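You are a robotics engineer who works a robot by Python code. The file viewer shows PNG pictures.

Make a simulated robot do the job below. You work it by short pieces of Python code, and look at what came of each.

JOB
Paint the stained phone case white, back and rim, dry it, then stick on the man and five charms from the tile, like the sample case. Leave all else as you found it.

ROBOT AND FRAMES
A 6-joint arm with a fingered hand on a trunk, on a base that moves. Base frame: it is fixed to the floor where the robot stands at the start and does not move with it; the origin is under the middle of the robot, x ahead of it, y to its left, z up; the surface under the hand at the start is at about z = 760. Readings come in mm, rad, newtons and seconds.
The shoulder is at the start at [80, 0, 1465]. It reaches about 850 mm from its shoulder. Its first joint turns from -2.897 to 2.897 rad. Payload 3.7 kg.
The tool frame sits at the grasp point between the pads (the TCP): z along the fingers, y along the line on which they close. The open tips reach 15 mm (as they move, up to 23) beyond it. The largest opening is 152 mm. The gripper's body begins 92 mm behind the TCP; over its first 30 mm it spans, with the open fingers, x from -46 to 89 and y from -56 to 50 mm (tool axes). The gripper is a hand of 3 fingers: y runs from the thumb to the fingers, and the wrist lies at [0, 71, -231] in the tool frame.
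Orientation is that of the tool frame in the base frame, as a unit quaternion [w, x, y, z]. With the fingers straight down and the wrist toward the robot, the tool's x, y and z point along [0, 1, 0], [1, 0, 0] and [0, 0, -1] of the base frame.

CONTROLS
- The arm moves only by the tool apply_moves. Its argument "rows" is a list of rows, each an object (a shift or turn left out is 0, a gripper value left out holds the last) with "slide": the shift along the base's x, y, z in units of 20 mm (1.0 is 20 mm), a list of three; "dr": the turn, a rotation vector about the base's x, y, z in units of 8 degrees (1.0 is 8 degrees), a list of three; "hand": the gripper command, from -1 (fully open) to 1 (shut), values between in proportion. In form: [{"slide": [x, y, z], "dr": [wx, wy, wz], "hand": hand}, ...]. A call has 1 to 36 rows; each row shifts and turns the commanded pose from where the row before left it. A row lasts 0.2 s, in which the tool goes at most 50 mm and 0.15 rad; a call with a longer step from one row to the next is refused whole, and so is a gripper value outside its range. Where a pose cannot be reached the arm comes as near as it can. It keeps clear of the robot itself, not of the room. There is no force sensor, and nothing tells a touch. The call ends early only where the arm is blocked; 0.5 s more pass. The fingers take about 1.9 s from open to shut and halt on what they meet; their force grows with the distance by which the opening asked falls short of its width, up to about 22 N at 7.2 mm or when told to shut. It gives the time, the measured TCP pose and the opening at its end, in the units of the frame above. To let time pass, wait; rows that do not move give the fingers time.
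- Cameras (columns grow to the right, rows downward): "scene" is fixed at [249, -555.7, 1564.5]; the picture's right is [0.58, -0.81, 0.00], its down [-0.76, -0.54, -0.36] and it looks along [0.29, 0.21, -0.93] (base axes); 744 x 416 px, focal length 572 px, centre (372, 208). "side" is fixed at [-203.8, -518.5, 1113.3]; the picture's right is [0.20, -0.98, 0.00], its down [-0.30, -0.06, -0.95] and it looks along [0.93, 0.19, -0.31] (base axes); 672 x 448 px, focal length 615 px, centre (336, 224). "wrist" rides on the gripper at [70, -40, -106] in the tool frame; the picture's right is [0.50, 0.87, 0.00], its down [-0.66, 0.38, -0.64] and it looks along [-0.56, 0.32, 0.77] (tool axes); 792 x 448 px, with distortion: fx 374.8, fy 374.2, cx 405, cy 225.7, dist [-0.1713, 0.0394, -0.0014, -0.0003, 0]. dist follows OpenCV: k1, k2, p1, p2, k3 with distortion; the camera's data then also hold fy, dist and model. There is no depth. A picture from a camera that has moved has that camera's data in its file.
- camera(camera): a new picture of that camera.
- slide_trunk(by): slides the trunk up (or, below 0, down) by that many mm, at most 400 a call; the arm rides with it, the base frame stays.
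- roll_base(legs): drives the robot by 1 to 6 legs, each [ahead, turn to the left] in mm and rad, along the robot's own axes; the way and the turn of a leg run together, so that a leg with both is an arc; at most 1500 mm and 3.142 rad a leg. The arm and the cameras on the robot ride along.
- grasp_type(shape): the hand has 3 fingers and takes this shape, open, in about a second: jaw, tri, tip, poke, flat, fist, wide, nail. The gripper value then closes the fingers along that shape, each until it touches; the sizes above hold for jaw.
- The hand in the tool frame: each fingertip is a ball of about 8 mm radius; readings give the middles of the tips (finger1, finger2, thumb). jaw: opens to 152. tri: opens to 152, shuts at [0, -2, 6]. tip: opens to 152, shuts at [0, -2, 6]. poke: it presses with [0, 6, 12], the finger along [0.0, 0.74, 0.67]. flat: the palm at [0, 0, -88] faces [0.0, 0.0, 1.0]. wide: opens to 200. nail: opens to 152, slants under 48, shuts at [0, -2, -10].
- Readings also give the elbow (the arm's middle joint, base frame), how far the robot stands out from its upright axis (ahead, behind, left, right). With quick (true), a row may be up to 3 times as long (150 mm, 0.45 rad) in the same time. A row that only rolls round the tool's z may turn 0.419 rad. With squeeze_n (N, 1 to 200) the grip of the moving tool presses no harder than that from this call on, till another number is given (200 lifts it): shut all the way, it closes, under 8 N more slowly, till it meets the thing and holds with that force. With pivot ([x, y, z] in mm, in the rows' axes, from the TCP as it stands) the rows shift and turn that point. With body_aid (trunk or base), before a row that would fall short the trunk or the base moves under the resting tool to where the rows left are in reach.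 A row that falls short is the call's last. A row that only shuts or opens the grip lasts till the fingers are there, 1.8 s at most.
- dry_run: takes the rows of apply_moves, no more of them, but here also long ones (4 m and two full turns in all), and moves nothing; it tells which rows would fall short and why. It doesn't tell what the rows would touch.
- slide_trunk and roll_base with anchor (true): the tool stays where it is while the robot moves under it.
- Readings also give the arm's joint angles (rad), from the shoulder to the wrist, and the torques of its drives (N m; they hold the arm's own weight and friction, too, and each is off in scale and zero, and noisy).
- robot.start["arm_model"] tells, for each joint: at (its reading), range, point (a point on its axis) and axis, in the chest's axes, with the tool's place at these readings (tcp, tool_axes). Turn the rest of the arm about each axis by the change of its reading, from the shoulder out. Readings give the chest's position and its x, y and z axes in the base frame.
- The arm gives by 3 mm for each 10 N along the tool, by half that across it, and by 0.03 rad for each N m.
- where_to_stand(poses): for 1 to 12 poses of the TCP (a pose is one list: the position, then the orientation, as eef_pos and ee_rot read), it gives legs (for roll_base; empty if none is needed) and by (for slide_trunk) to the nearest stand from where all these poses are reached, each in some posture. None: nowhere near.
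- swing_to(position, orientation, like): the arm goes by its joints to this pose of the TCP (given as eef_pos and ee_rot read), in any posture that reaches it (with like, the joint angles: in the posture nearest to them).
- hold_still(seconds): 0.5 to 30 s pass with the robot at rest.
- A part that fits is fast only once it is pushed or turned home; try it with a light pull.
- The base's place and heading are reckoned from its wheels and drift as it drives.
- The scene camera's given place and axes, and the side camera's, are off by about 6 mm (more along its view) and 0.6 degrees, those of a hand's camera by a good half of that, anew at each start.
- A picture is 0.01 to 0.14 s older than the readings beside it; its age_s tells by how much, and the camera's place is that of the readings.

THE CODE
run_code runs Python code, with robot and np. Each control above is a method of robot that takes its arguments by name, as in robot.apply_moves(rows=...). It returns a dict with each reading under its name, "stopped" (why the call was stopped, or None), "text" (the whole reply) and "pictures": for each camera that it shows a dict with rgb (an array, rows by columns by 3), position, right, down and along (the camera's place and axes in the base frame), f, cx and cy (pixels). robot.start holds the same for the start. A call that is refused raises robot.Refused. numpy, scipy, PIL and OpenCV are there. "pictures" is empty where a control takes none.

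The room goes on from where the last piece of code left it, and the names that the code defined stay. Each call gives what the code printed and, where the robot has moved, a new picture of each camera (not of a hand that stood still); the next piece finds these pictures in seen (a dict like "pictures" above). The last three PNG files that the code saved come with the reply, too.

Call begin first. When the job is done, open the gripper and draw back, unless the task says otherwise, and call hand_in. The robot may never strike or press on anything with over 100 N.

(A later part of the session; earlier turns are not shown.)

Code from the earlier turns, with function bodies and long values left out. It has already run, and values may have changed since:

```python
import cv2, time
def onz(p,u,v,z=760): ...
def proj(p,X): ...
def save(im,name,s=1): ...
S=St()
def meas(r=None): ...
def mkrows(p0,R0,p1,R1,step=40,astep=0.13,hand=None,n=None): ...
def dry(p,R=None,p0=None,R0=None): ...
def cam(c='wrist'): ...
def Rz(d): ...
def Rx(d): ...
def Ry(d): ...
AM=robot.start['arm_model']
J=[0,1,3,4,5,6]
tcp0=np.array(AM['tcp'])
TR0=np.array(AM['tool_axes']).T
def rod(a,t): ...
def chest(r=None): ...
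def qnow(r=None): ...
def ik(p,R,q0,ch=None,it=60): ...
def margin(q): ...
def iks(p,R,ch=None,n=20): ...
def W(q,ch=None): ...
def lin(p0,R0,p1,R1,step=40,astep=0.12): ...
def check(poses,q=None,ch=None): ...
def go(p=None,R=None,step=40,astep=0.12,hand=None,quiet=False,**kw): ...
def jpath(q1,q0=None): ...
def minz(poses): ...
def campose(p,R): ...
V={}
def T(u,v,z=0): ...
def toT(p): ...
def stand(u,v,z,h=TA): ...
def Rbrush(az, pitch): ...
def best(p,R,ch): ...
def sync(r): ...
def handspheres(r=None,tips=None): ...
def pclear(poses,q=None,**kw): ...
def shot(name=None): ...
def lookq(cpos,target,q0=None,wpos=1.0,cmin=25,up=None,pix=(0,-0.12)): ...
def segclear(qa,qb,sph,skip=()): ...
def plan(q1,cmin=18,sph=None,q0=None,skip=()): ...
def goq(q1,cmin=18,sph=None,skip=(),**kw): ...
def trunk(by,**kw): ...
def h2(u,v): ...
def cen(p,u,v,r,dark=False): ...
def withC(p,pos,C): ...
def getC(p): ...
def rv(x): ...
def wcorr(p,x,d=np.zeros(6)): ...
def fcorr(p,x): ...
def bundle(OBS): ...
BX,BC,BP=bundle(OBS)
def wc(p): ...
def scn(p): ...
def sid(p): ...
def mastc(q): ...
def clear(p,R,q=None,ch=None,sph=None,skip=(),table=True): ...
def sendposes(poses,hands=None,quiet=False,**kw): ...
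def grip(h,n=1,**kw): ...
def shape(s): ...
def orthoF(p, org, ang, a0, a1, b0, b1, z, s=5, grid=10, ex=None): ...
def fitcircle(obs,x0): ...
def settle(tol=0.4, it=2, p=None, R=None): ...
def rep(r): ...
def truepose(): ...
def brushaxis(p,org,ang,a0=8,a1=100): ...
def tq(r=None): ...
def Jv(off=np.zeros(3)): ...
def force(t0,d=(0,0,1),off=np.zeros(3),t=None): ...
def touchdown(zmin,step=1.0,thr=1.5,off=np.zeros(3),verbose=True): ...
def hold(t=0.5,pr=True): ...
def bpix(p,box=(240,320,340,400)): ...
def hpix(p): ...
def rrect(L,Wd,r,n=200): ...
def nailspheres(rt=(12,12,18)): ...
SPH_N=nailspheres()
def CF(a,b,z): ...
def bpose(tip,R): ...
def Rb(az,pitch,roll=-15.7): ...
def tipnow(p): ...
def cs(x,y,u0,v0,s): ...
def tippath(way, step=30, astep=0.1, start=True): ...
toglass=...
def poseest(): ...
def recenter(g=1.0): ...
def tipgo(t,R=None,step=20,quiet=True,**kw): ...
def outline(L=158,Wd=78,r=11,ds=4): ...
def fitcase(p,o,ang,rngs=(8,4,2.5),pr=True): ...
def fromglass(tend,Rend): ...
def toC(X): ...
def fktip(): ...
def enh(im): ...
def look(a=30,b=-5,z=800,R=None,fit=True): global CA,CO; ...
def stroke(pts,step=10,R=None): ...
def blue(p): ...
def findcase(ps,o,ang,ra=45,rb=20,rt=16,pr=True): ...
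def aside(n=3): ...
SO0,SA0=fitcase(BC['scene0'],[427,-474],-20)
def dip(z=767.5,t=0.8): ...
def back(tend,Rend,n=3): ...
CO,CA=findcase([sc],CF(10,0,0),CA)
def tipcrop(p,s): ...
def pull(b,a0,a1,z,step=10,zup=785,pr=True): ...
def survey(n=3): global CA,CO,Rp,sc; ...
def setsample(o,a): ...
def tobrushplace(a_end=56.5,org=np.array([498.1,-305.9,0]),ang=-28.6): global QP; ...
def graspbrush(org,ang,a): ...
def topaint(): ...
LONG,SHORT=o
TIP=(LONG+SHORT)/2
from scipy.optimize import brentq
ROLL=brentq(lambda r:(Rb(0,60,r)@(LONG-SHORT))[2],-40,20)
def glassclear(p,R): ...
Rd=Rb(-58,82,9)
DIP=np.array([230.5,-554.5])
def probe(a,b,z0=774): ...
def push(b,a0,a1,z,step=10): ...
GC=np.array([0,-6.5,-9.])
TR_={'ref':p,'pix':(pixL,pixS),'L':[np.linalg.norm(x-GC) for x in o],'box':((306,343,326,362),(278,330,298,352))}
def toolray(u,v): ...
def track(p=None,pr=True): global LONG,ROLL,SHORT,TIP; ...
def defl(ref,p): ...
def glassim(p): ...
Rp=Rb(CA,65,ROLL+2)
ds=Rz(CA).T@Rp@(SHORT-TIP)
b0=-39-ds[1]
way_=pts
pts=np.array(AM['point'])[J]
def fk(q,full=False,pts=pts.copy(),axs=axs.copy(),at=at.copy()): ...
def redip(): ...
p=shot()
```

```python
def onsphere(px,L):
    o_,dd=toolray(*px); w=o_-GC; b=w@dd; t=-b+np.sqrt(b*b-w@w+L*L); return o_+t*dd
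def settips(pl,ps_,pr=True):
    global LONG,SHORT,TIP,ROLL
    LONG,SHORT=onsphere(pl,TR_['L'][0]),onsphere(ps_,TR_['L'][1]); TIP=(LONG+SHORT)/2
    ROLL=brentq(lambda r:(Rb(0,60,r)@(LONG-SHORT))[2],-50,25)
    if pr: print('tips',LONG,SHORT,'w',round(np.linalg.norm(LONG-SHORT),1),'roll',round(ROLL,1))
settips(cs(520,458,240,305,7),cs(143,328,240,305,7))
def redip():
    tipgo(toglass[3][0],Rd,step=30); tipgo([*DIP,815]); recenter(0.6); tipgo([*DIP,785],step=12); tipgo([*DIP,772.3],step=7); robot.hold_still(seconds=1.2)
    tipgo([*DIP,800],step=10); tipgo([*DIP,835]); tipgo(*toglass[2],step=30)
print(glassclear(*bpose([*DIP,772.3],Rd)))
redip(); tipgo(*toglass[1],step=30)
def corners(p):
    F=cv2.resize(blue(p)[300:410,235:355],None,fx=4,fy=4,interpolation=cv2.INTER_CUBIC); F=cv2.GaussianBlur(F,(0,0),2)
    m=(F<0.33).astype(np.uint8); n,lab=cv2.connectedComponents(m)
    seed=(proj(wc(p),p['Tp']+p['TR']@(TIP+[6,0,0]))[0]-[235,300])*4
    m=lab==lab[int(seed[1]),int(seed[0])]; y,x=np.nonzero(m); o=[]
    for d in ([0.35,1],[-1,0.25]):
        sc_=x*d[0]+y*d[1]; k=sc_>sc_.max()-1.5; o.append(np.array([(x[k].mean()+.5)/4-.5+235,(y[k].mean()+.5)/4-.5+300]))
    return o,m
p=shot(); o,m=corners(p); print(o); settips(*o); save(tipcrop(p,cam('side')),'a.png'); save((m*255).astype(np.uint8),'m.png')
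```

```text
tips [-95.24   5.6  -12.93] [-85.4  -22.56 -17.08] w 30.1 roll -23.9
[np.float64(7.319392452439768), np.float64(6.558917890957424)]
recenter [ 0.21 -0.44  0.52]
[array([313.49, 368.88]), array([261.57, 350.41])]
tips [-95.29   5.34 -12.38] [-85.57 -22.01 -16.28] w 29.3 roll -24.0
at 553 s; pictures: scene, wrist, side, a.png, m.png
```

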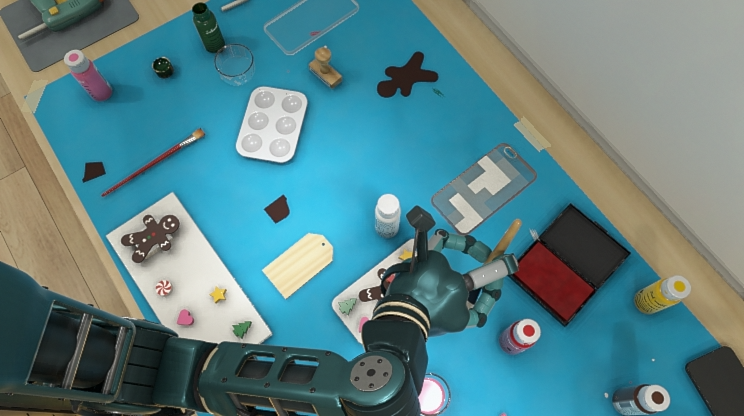

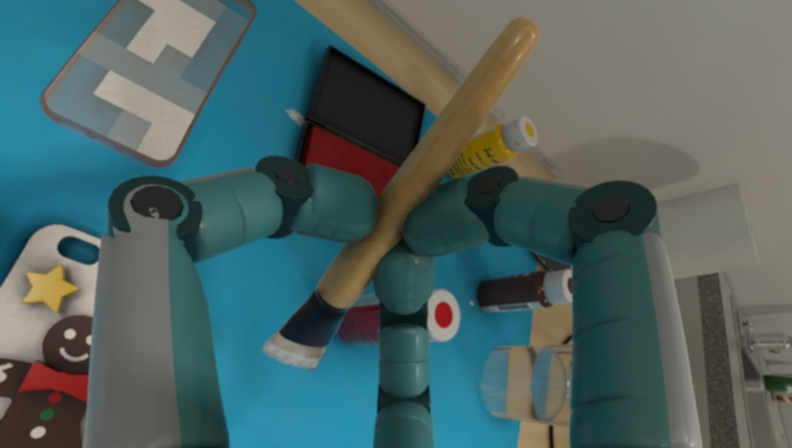

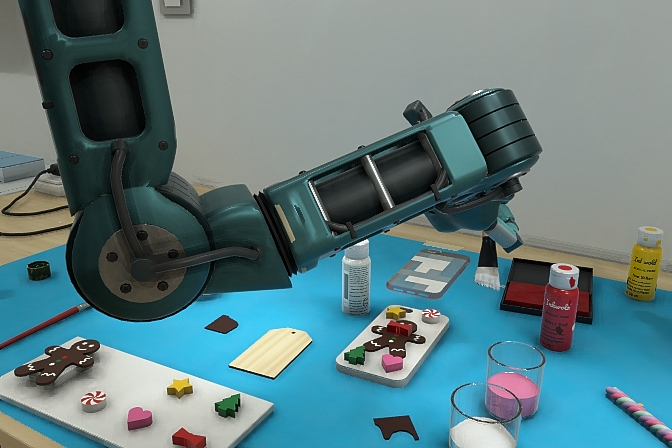

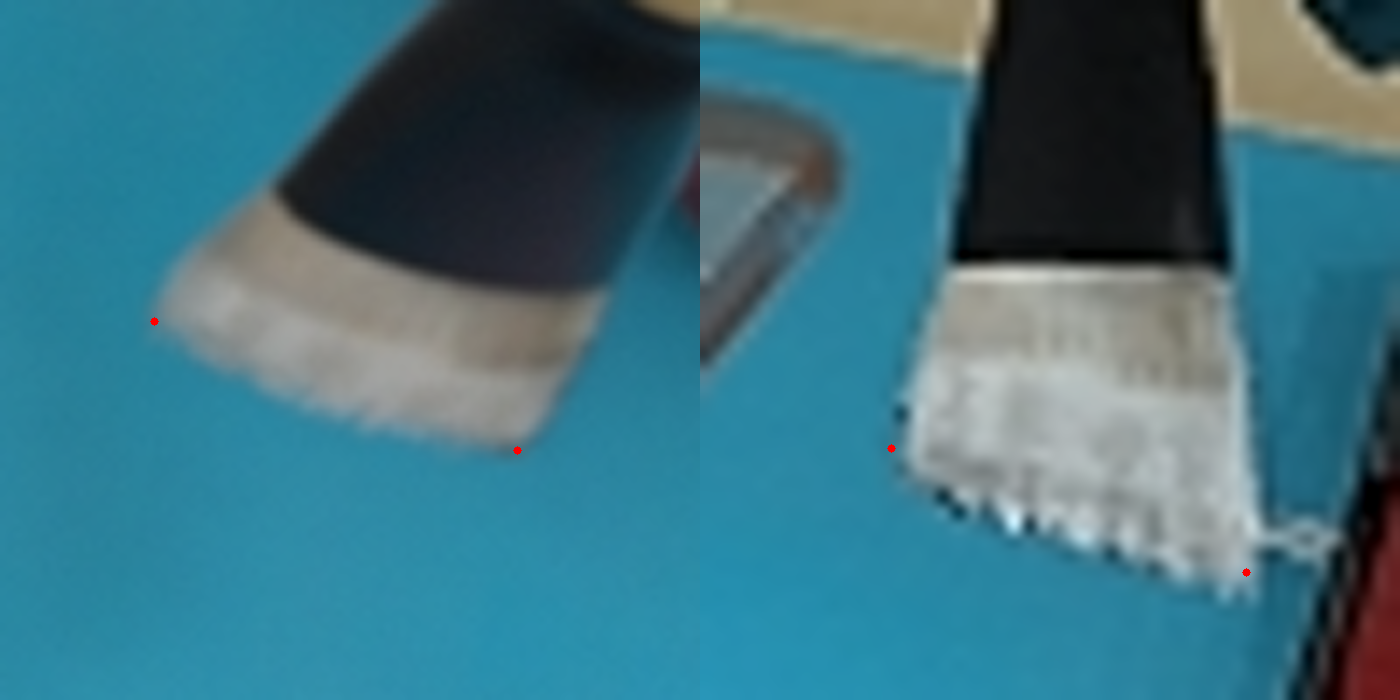

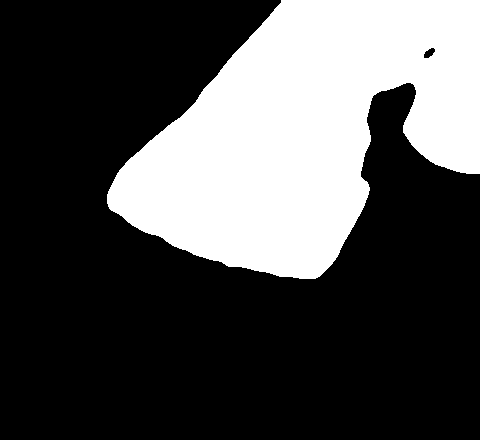

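```python
def measure():
    p=shot(); o,m=corners(p); settips(*o); print('gap',S.last['finger_gap'],S.last['fingertips']); return p
Rp=Rb(CA-10,60,ROLL+48); e=Rz(CA).T@Rp@(LONG-SHORT); print(e,np.degrees(np.arctan2(-e[2],-e[1])))
KP=LONG+(SHORT-LONG)*0.2   # contact point on the edge
def kpos(a,b,z,K=None,R=None):
    R=Rp if R is None else R; K=KP if K is None else K
    return CF(a,b,z)+R@(TIP-K)
back(kpos(-40,-39,790),Rp,2); recenter(0.6)
tipgo(kpos(-40,-39,776)); ref=shot(); t0=tq()
for z in [772,770,769,768,767,766]:
    tipgo(kpos(-40,-39,z)); p=shot(); d=defl(ref,p); print(z,d,tq()-t0,round(force(t0,off=TIP),2),'longz',round((p['Tp']+p['TR']@LONG)[2],1))
    if np.linalg.norm(d)>5: break
save(p,'a.png',2)
```

```text
[-10.18 -19.57 -19.27] 44.561441391958354
recenter [ 1.54 -2.02 -0.43]
772 [0. 0.] [-0.2   0.38 -0.28  0.11  0.14 -0.03] -0.35 longz 768.9
770 [-0.5   1.25] [-0.23  0.12 -0.65  0.1   0.05 -0.02] 0.03 longz 768.0
769 [-1.5   2.25] [-0.21 -0.34 -0.75  0.    0.01  0.01] 0.62 longz 765.6
768 [-1.5   2.25] [-0.41 -0.72 -0.51 -0.08  0.02  0.06] 0.86 longz 765.7
767 [-3.75  5.  ] [-0.3  -0.73 -1.   -0.12  0.03  0.06] 1.38 longz 763.2
at 560 s; pictures: scene, wrist, side, a.png
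```

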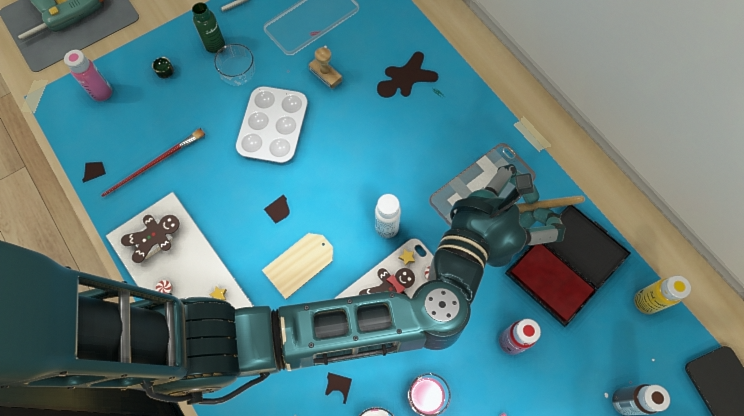

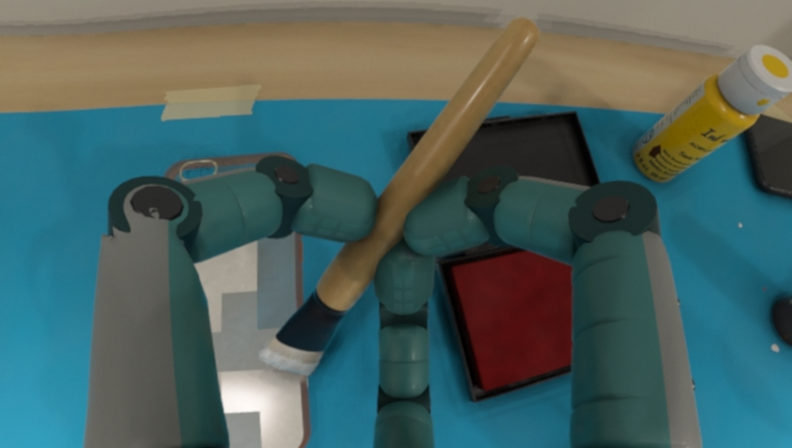

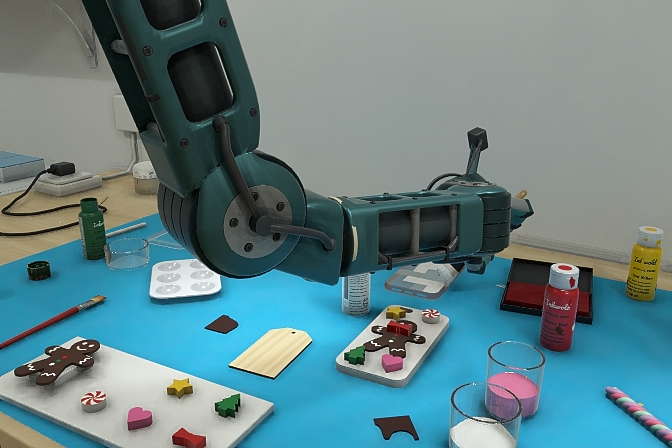

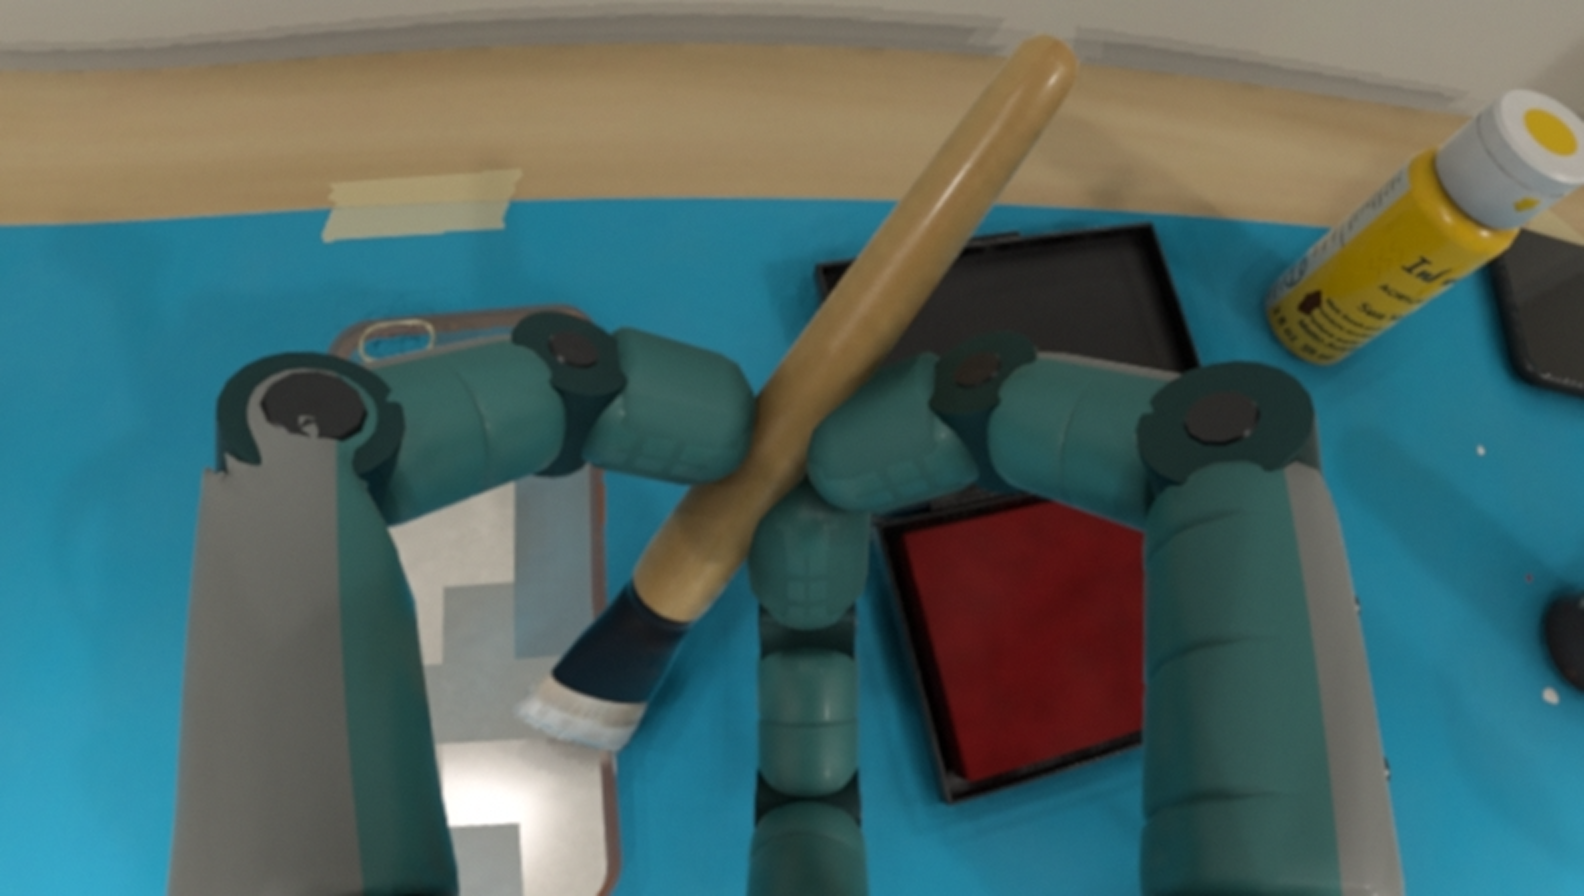

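```python
def kline(way,step=20):
    ps=tippath([(kpos(*w),Rp) for w in way],step=step); ok,i=check(ps); c=pclear(ps,sph=SPH_N); assert ok and c[0]>5,(i,c)
    sendposes(ps,quiet=True)
kline([(35,-37,767.3)]); p=shot(); print(defl(ref,p),tq()-t0); g=[p['rgb'][200:448,190:400]]
for k in (1,2):
    kline([(35,-42,778),(-45,-40,778)],30); kline([(-45,-37+2*k,767.5),(35,-35+2*k,767.5)]); p=shot(); print(defl(ref,p),tq()-t0); g.append(p['rgb'][200:448,190:400])
kline([(35,-45,782)]); tipgo(CF(0,-75,815),Rb(CA,62,ROLL)); V['sC']=cam('side')
save(np.hstack(g),'a.png',2.4)
save(np.hstack([V[k]['rgb'][230:310,370:485] for k in ('sB','sC')]),'s.png',7)
```

```text
[-1.    3.25] [-0.3   2.37  0.04 -0.08 -0.09  0.02]
[-0.75  2.25] [-0.13  2.41 -0.01 -0.1  -0.14  0.04]
[-1.    2.75] [-0.39  2.84 -0.58 -0.04 -0.09 -0.02]
at 570 s; pictures: scene, wrist, side, a.png, s.png
```

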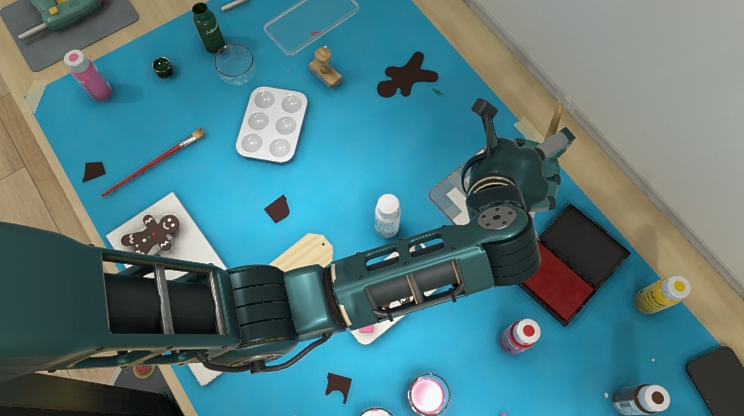

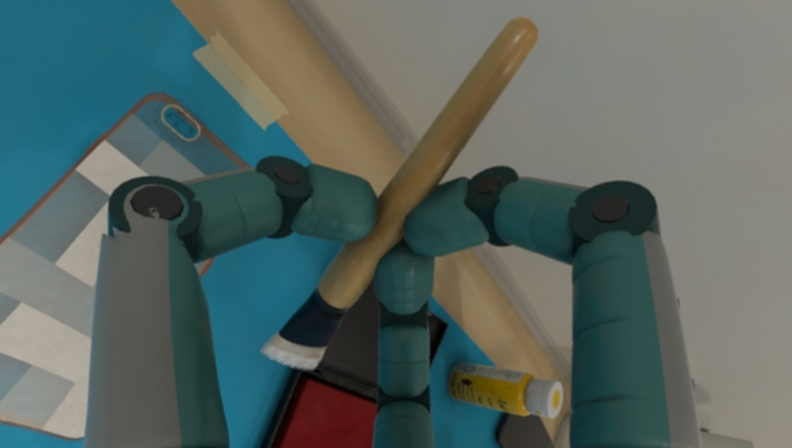

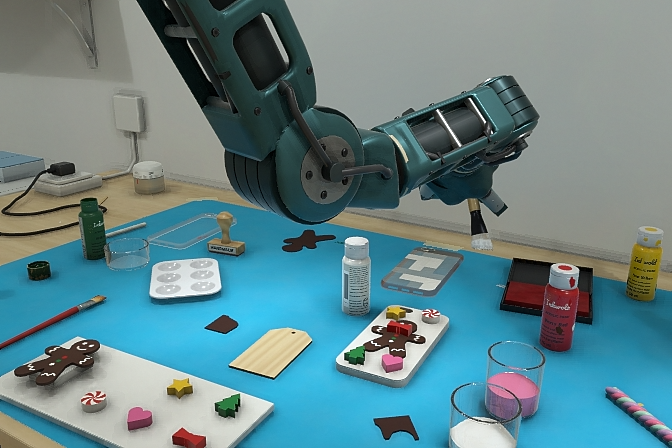

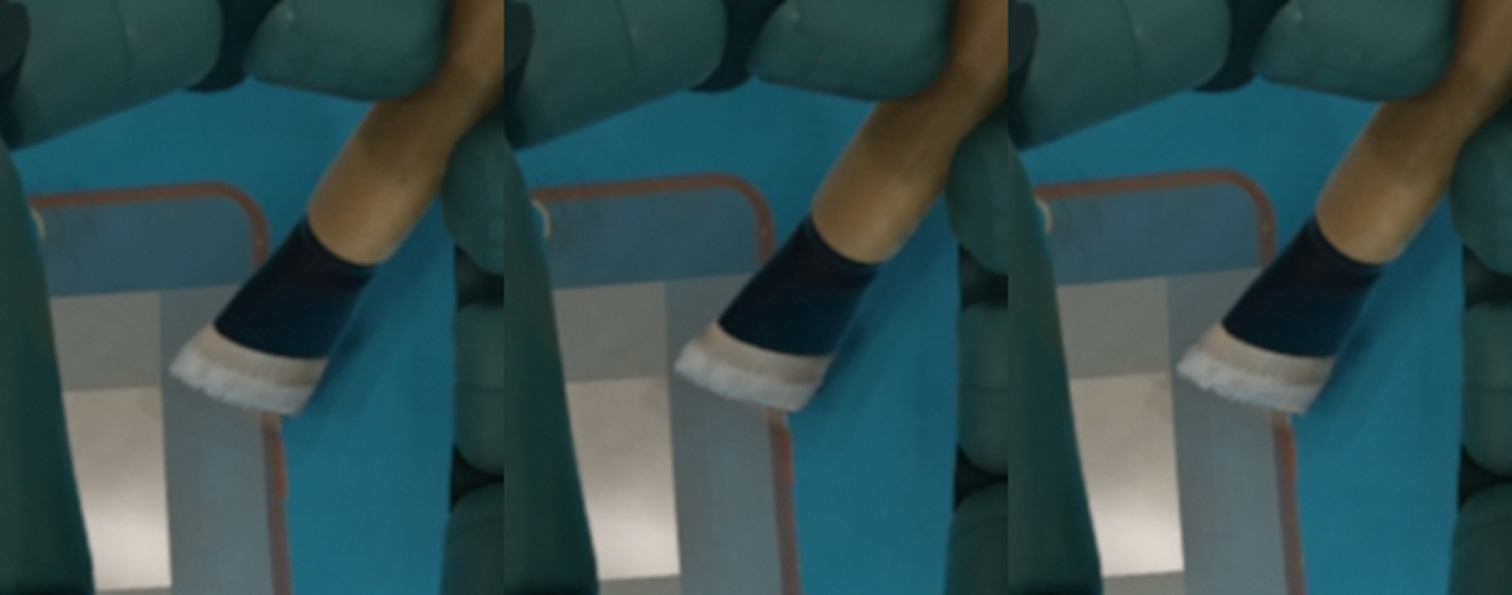

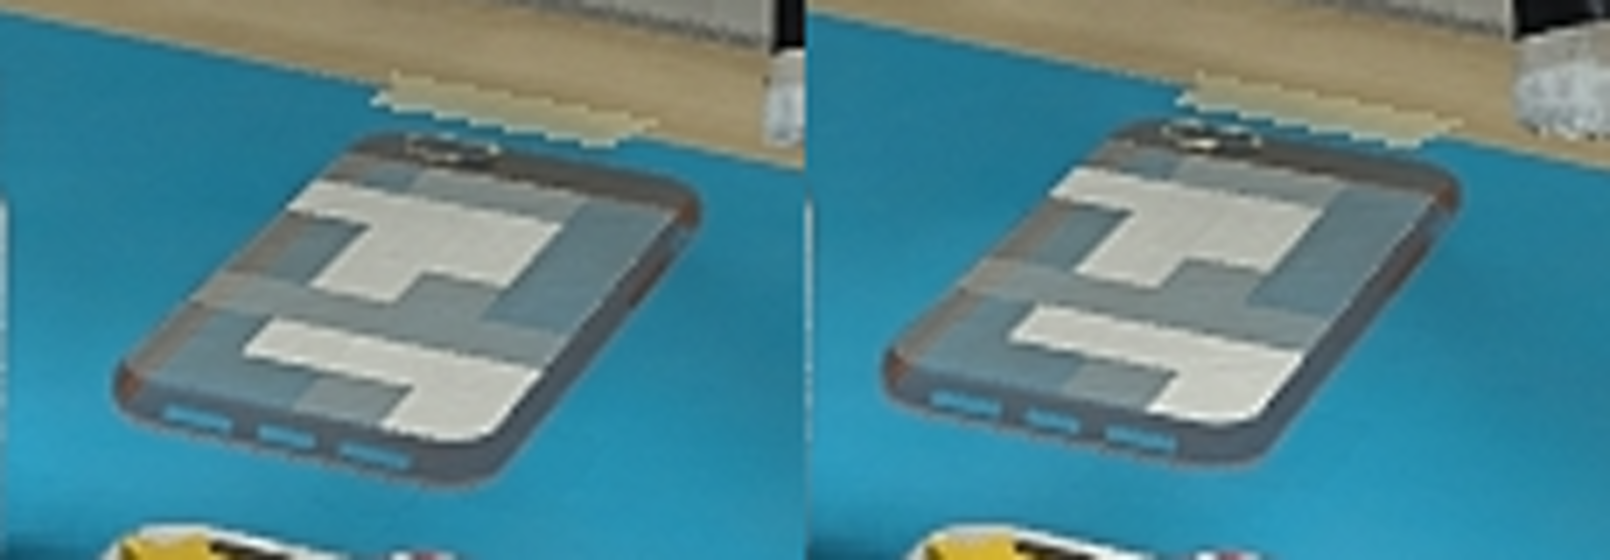

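```python
i9=survey(3); tipgo(*toglass[1],step=30); measure()
Rp=Rb(CA,68,ROLL+15); e=Rz(CA).T@Rp@(LONG-SHORT); print(e,np.degrees(np.arctan2(-e[2],-e[1])))
KP=LONG+(SHORT-LONG)*0.45
back(kpos(-55,-39,790),Rp,2); recenter(0.6)
tipgo(kpos(-55,-39,776)); ref=shot(); t0=tq()
for z in np.arange(772,760,-1.0):
    tipgo(kpos(-55,-39,z)); p=shot(); d=defl(ref,p); f=force(t0,off=TIP); print(z,d,round(f,2))
    if f>2.8 or np.linalg.norm(d)>9: break
kline([(55,-38,z-0.5)],22); p=shot(); print(defl(ref,p),tq()-t0); save(p,'a.png',2)
kline([(55,-42,782)]); tipgo(CF(0,-75,815),Rb(CA,62,ROLL)); V['sD']=cam('side')
save(np.hstack([V[k]['rgb'][230:310,370:485] for k in ('sC','sD')]),'s.png',7)
```

```text
case [ 621.65 -489.13    0.  ] -15.2 moved [ 3.34 10.26  0.  ] 0.9
tips [-95.31   5.12 -12.57] [-85.55 -21.92 -16.68] w 29.0 roll -24.6
gap 14.2 [[8.1, 4.7, -13.0], [-7.6, 4.7, -11.9], [-0.5, -17.8, -12.0]]
[  1.9  -28.29  -6.29] 12.534551674228661
recenter [1.98 2.02 1.28]
772.0 [0.25 0.  ] -0.54
771.0 [0.5 0.5] 0.41
770.0 [1.  1.5] 2.35
769.0 [1.  4.5] 2.38
768.0 [1.25 5.25] 3.07
[-0.5 11. ] [-0.22  3.04 -1.43 -0.3  -0.17  0.11]
at 584 s; pictures: scene, wrist, side, a.png, s.png
```

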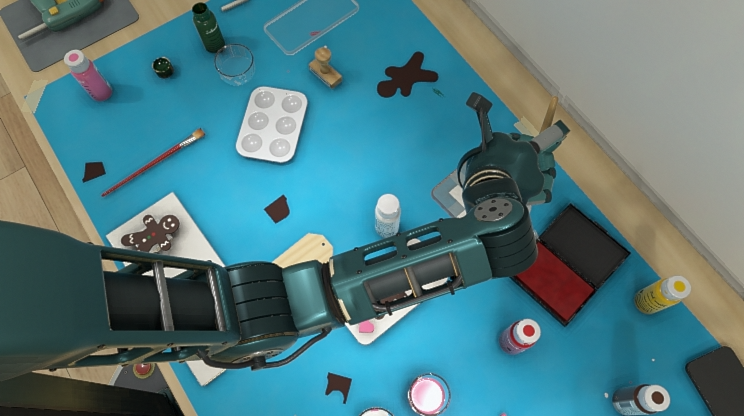

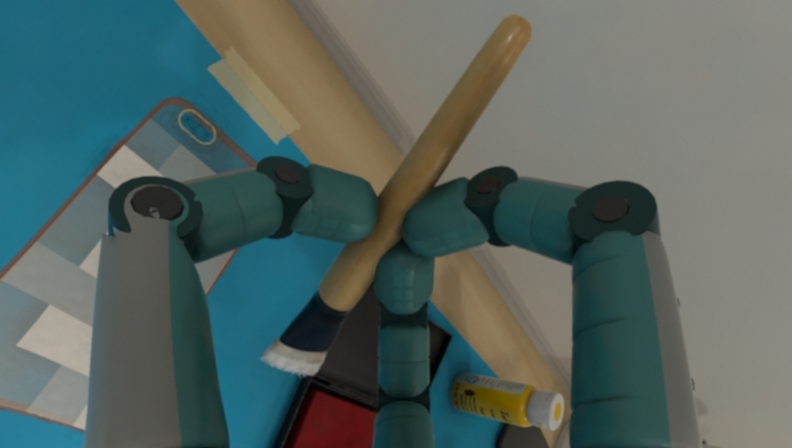

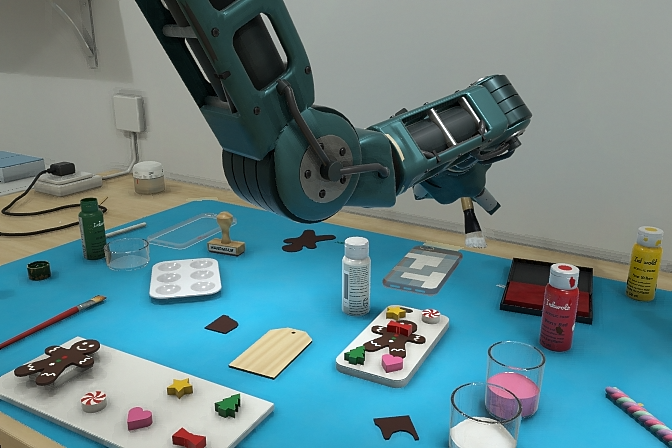

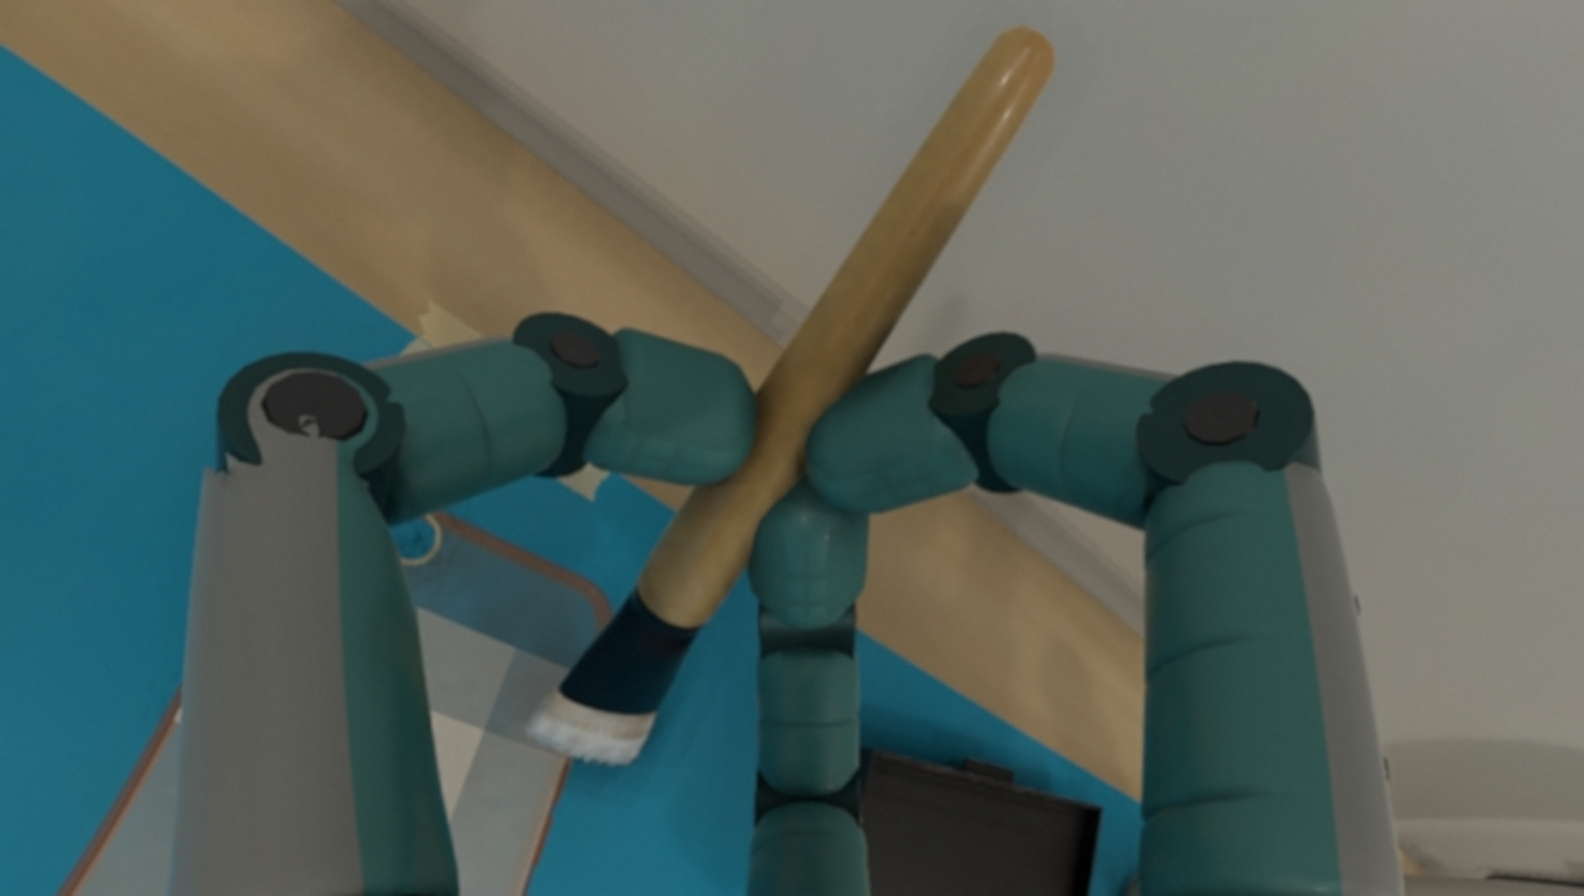

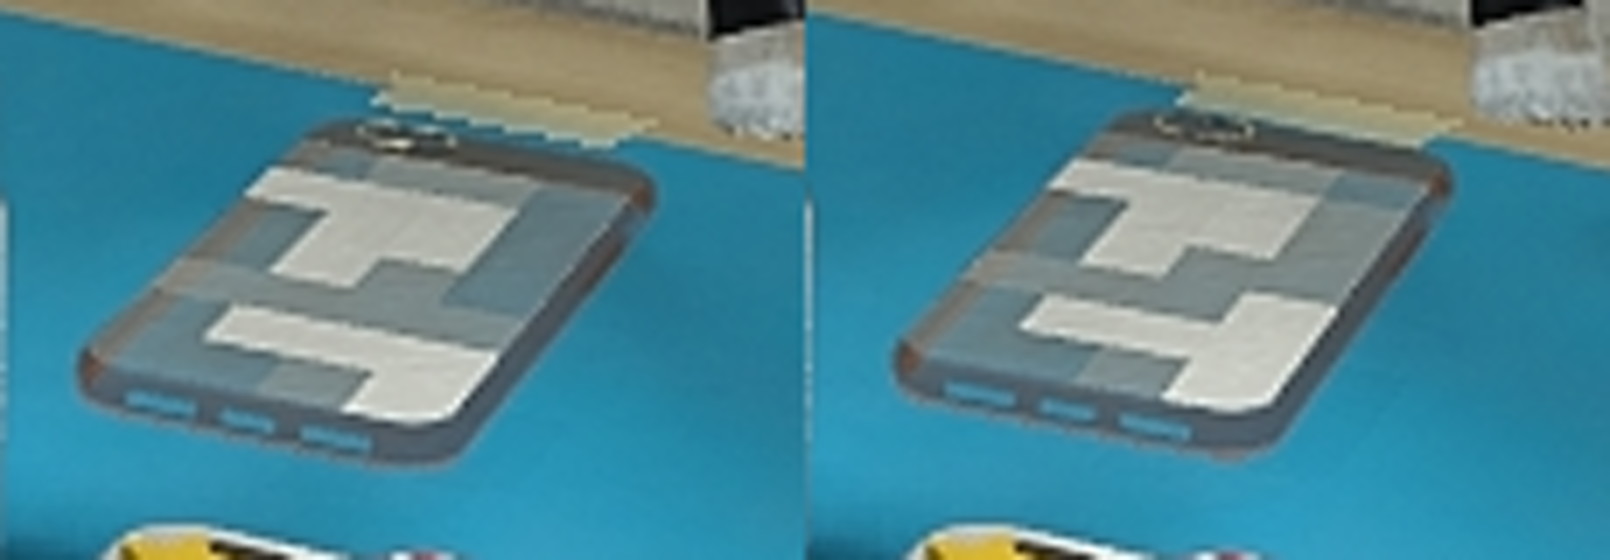

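```python
i10=survey(3); redip(); tipgo(*toglass[1],step=30); measure()
Rp=Rb(CA-12,60,ROLL+57); e=Rz(CA).T@Rp@(LONG-SHORT); th=np.arctan2(-e[2],-e[1]); print(e,np.degrees(th))
KP=LONG.copy()
back(kpos(-5,-42,790),Rp,2); recenter(0.7)
tipgo(kpos(-5,-41,776)); ref=shot(); t0=tq()
sd_=np.array([-np.cos(th),-np.sin(th)]); nn=np.array([np.sin(th),-np.cos(th)])   # (b,z): slide down-outward, press down-inward
def edgept(s_,d_,a=-5,off=0): v=np.array([-39+off,769.])+sd_*s_+nn*d_; return (a,v[0],v[1])
kline([edgept(1,-3)])
for s_,d_ in [(1.5,0),(3,1.5),(5,3),(6.5,3.5)]:
    kline([edgept(s_,d_)]); p=shot(); print(s_,d_,defl(ref,p),round(force(t0,d=Rz(CA)@[0,-nn[0],-nn[1]],off=TIP),2),toC(p['Tp']+p['TR']@LONG))
save(p,'a.png',2); kline([edgept(5,-4),edgept(0,-5)])
```

```text
case [ 627.78 -489.17    0.  ] -13.5 moved [5.92 1.57 0.  ] 1.6
recenter [-0.   -0.58 -1.27]
tips [-94.92   6.02 -17.1 ] [-85.08 -20.76 -22.19] w 29.0 roll -26.1
gap 13.4 [[8.6, 5.0, -12.7], [-7.7, 4.8, -12.5], [-0.5, -17.8, -12.0]]
[-10.28 -16.13 -21.77] 53.45656640543059
recenter [-1.32  0.17  1.54]
1.5 0 [ 0.25 -0.25] 0.18 [ -3.37 -38.57 767.52]
3 1.5 [ 0.25 -0.25] 0.38 [ -3.61 -38.7  764.74]
5 3 [ 0.25 -0.25] 0.48 [ -3.21 -38.62 762.79]
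6.5 3.5 [ 0.   -0.25] 0.54 [ -3.54 -39.5  761.24]
at 606 s; pictures: scene, wrist, side, a.png
```

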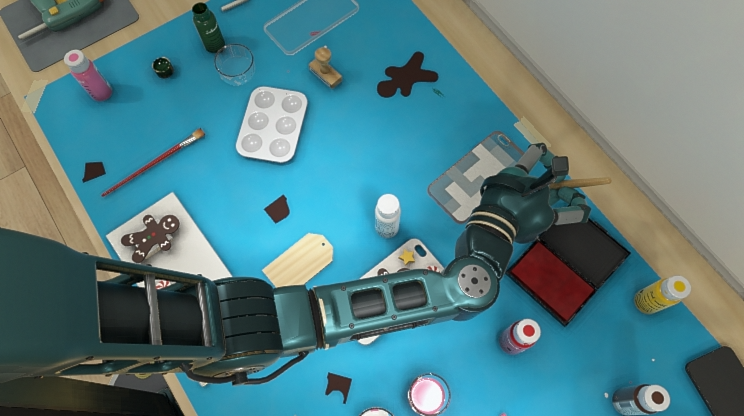

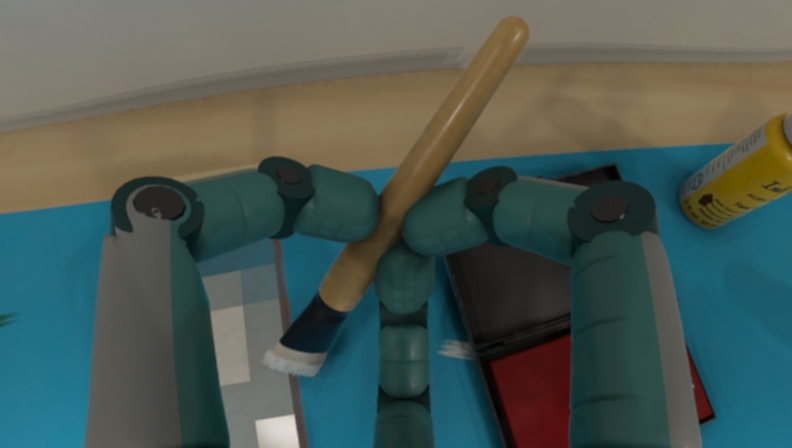

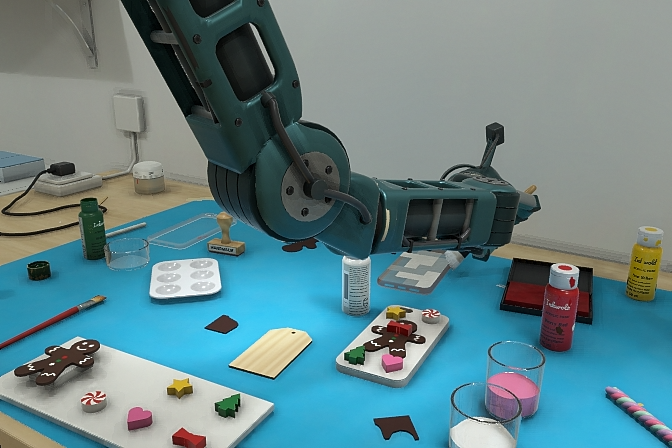

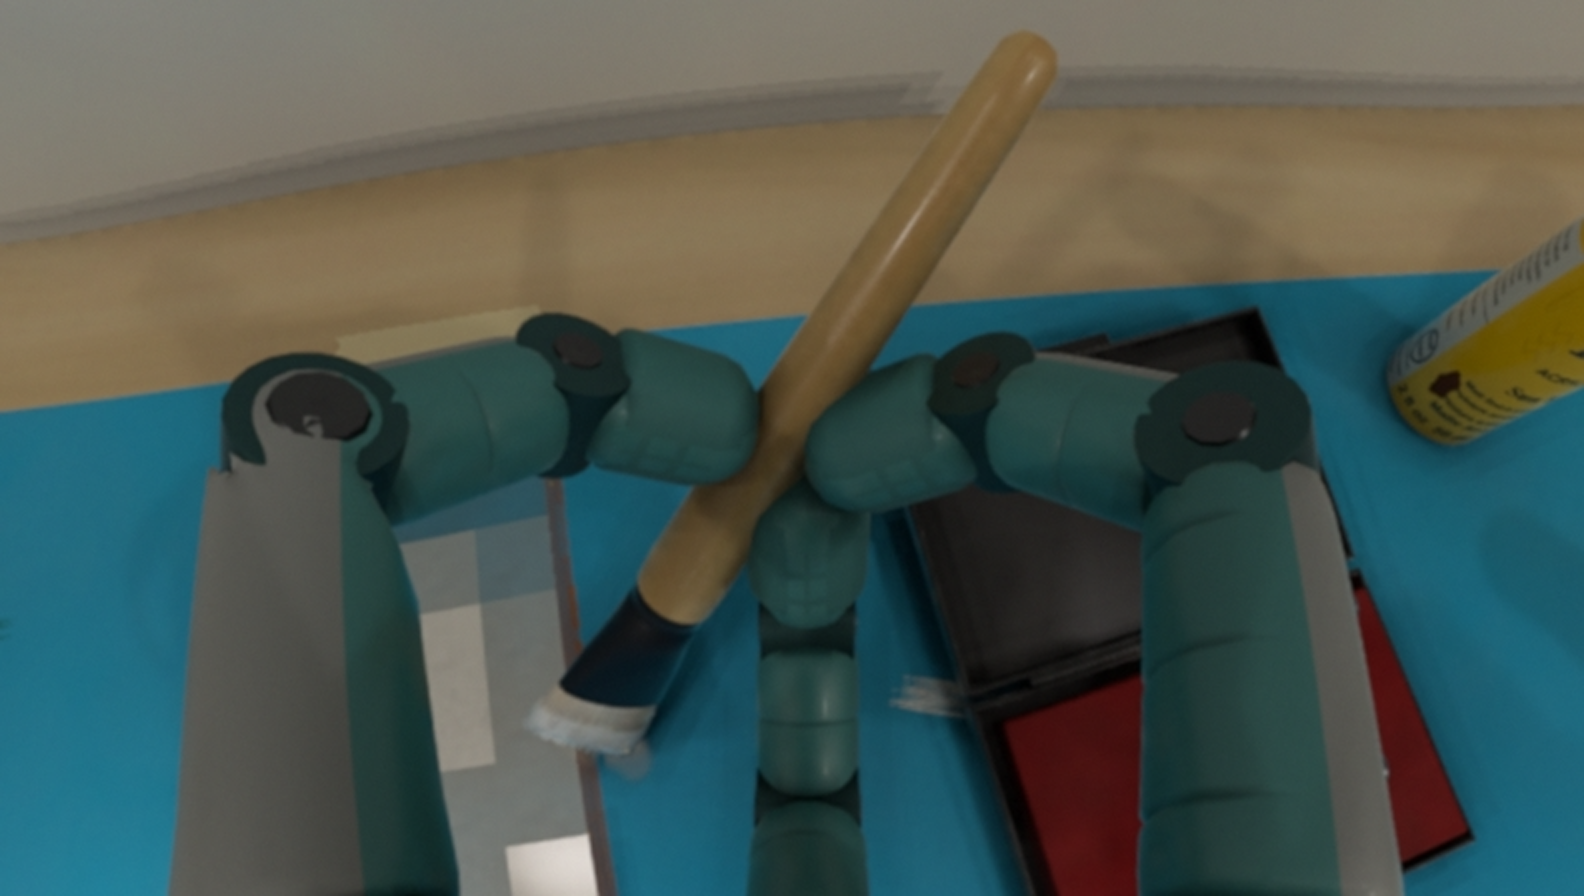

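```python
tipgo(kpos(-5,-50,790)); tipgo(CF(0,-75,815),Rb(CA,62,ROLL)); V['sE']=cam('side')
i11=survey(3)
def wallstrip(p,o,ang,side='R',s=6):
    if side=='R': t=np.arange(-70,70,1/s); ab=np.c_[t,np.full_like(t,-39)]
    else: t=np.arange(34,-34,-1/s); ab=np.c_[np.full_like(t,-79),t]
    zz=np.arange(774,756,-1/s); X=np.array([[*(o[:2]+Rz(ang)[:2,:2]@x),z] for z in zz for x in ab])
    uv=proj(p,X).astype(np.float32).reshape(len(zz),len(t),2)
    return cv2.remap(p['rgb'],uv[...,0],uv[...,1],cv2.INTER_LINEAR)
a=wallstrip(sid(V['side0']),np.array([609.5,-508,0]),-17.1); b=wallstrip(sid(V['sE']),CO,CA); c=wallstrip(sid(V['side0']),SO0,SA0)
for im in (a,b,c): print([im[45:70,k:k+100].reshape(-1,3).mean(0).round().astype(int).tolist() for k in range(20,800,115)])
save(np.vstack([a,b,c]),'a.png',1.5)
print([ (toT(onz(BC['c1'],*h2(*uv)))).round() for uv in [(530,20),(400,170),(95,680),(515,10),(70,700)]])
```

```text
case [ 628.91 -481.64    0.  ] -13.9 moved [-0.66  7.59  0.  ] -0.4
[[72, 99, 114], [71, 96, 110], [71, 92, 104], [71, 90, 100], [70, 81, 87], [68, 79, 84], [75, 98, 109]]
[[70, 91, 103], [69, 89, 100], [70, 85, 95], [69, 85, 94], [69, 75, 78], [66, 71, 74], [69, 89, 98]]
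[[123, 138, 140], [128, 142, 143], [125, 138, 139], [123, 136, 137], [116, 129, 130], [113, 126, 127], [114, 127, 127]]
[array([ 940., -303.,  760.]), array([ 947., -219.,  760.]), array([950., 126., 760.]), array([ 949., -303.,  760.]), array([957., 152., 760.])]
at 612 s; pictures: scene, wrist, side, a.png
```

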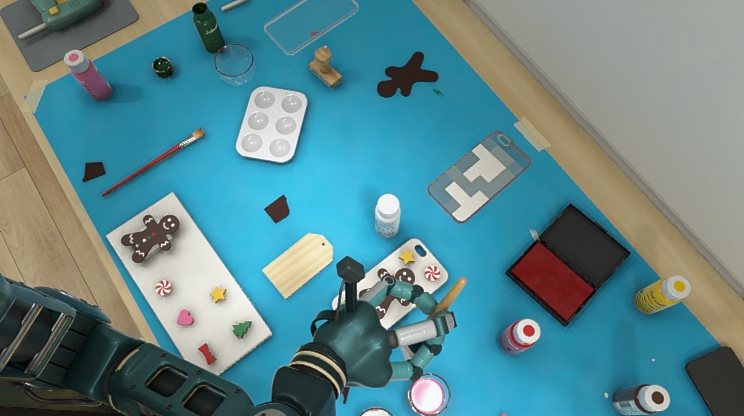

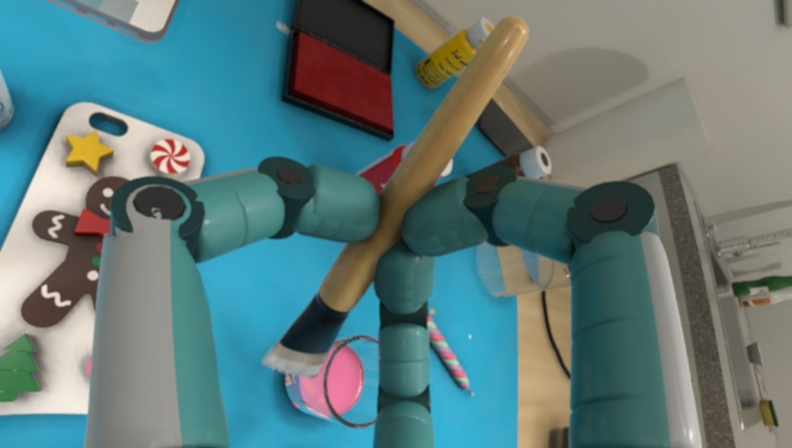

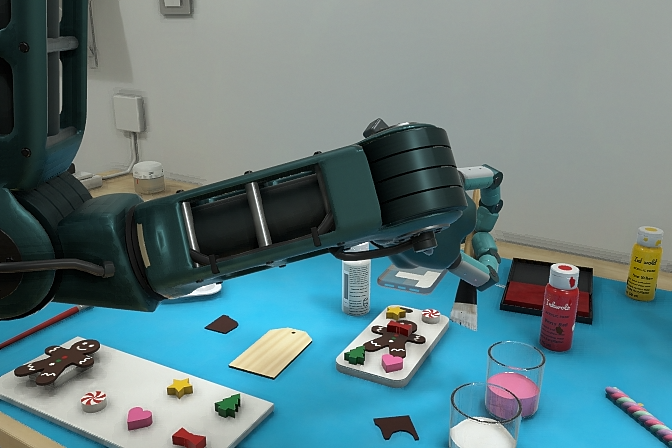

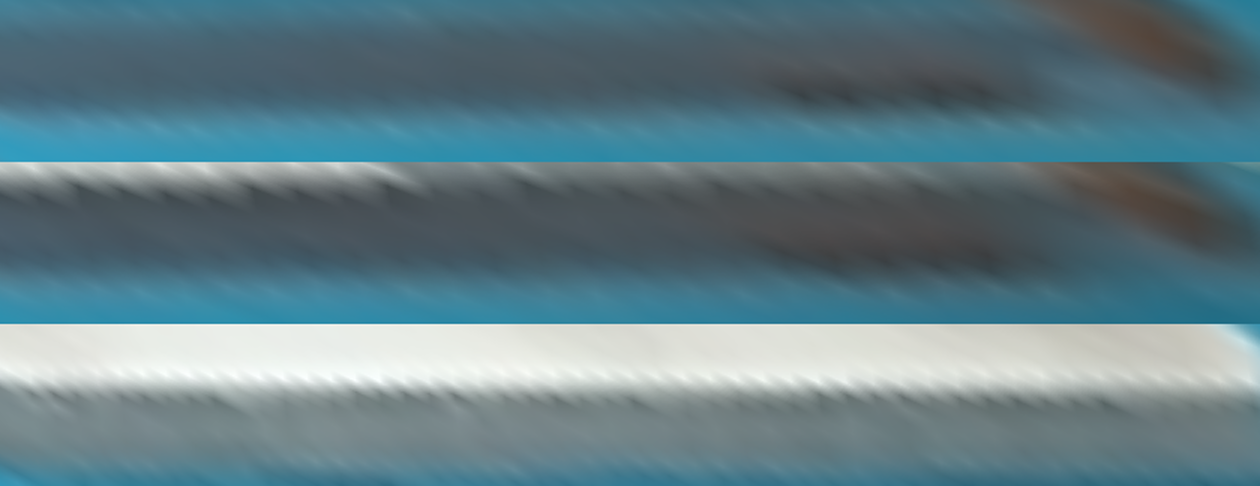

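```python
def putbrush():
    # handle end in the tool frame, from the tip and the grip point
    ax=(GC-TIP)/np.linalg.norm(GC-TIP); end=TIP+ax*163; print('end',end)
    P,R=tobrushplace(a_end=end[0])
    go([P[0],P[1],772],step=6); touchdown(758,1.0,1.8,verbose=False); print('z',S.p[2])
    grip(0.7); grip(0.45); hold(0.7)
    go(S.p+[0,0,40],step=15); p=wc(shot('r2'))
    ang,org,w=brushaxis(p,[498.1,-305.9],-28.6)
    im=orthoF(p,org,ang,-20,30,-3,3,765,4,0).astype(float); m=((im[...,0]>im[...,2]+15)&(im[...,0]>60)).mean(1)>0.5; a0=30-np.nonzero(m)[0].max()/4+1.5
    org=org+a0*Rz(ang)[:,0]; print(ang,org,w); save(orthoF(p,org,ang,-10,180,-25,25,767,4),'o.png'); return org,ang
org,ang=putbrush()
```

```text
end [71.86 -5.81 -0.5 ]
trunk [59.1, -270.4, 1422.3] [684.9, -468.7, 1015.2] None
t 623.8 cmd [ 563.83 -335.49  872.01] err [-1.03 -0.81  0.69] aerr [0.42 0.25 0.11] fk [ 0.49 -0.54  0.38] gap 13.3 tq [0.3, 13.98, -0.07, 4.28, -0.63, -0.23, -0.09]
trunk [58.6, -270.7, 1353.1] [563.9, -336.2, 803.5] None
t 626.1 cmd [ 563.83 -335.47  780.  ] err [-2.03  0.97 -1.9 ] aerr [-0.14 -0.08 -0.  ] fk [-1.   -0.76 -1.52] gap 13.3 tq [0.39, 13.29, -0.05, 4.4, -0.48, -0.18, -0.03]
t 626.8 cmd [ 563.83 -335.47  772.  ] err [-0.33  0.27 -1.7 ] aerr [-0.06 -0.22  0.11] fk [ 0.28  0.53 -1.91] gap 13.3 tq [0.76, 13.59, -0.03, 4.55, -0.54, -0.27, -0.04]
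z 761.0
0.7 gap 23.9 [[17.8, 9.8, -9.6], [-17.7, 10.0, -9.6], [0.7, -19.4, -10.5]] [563.0, -336.3, 760.3]
0.45 gap 38.9 [[25.5, 14.2, -10.7], [-25.6, 15.2, -10.1], [-0.6, -28.4, -9.7]] [563.1, -336.3, 760.3]
hold 634.2 39.4 [[25.5, 14.2, -10.7], [-25.6, 15.2, -10.1], [-0.6, -28.4, -9.7]] [563.1, -336.3, 760.3] [0.5, 13.78, 0.0, 4.17, -0.52, -0.27, -0.07]
t 635.2 cmd [ 563.83 -335.47  801.  ] err [-0.23  0.87 -2.  ] aerr [-0.08 -0.33 -0.  ] fk [-0.13  0.52 -0.78] gap 39.4 tq [0.53, 13.97, -0.01, 4.26, -0.54, -0.12, -0.03]
-28.575697763057434 [ 501.02 -305.24    0.  ] [14.25  9.  ]
at 635 s; pictures: scene, wrist, side, o.png
```

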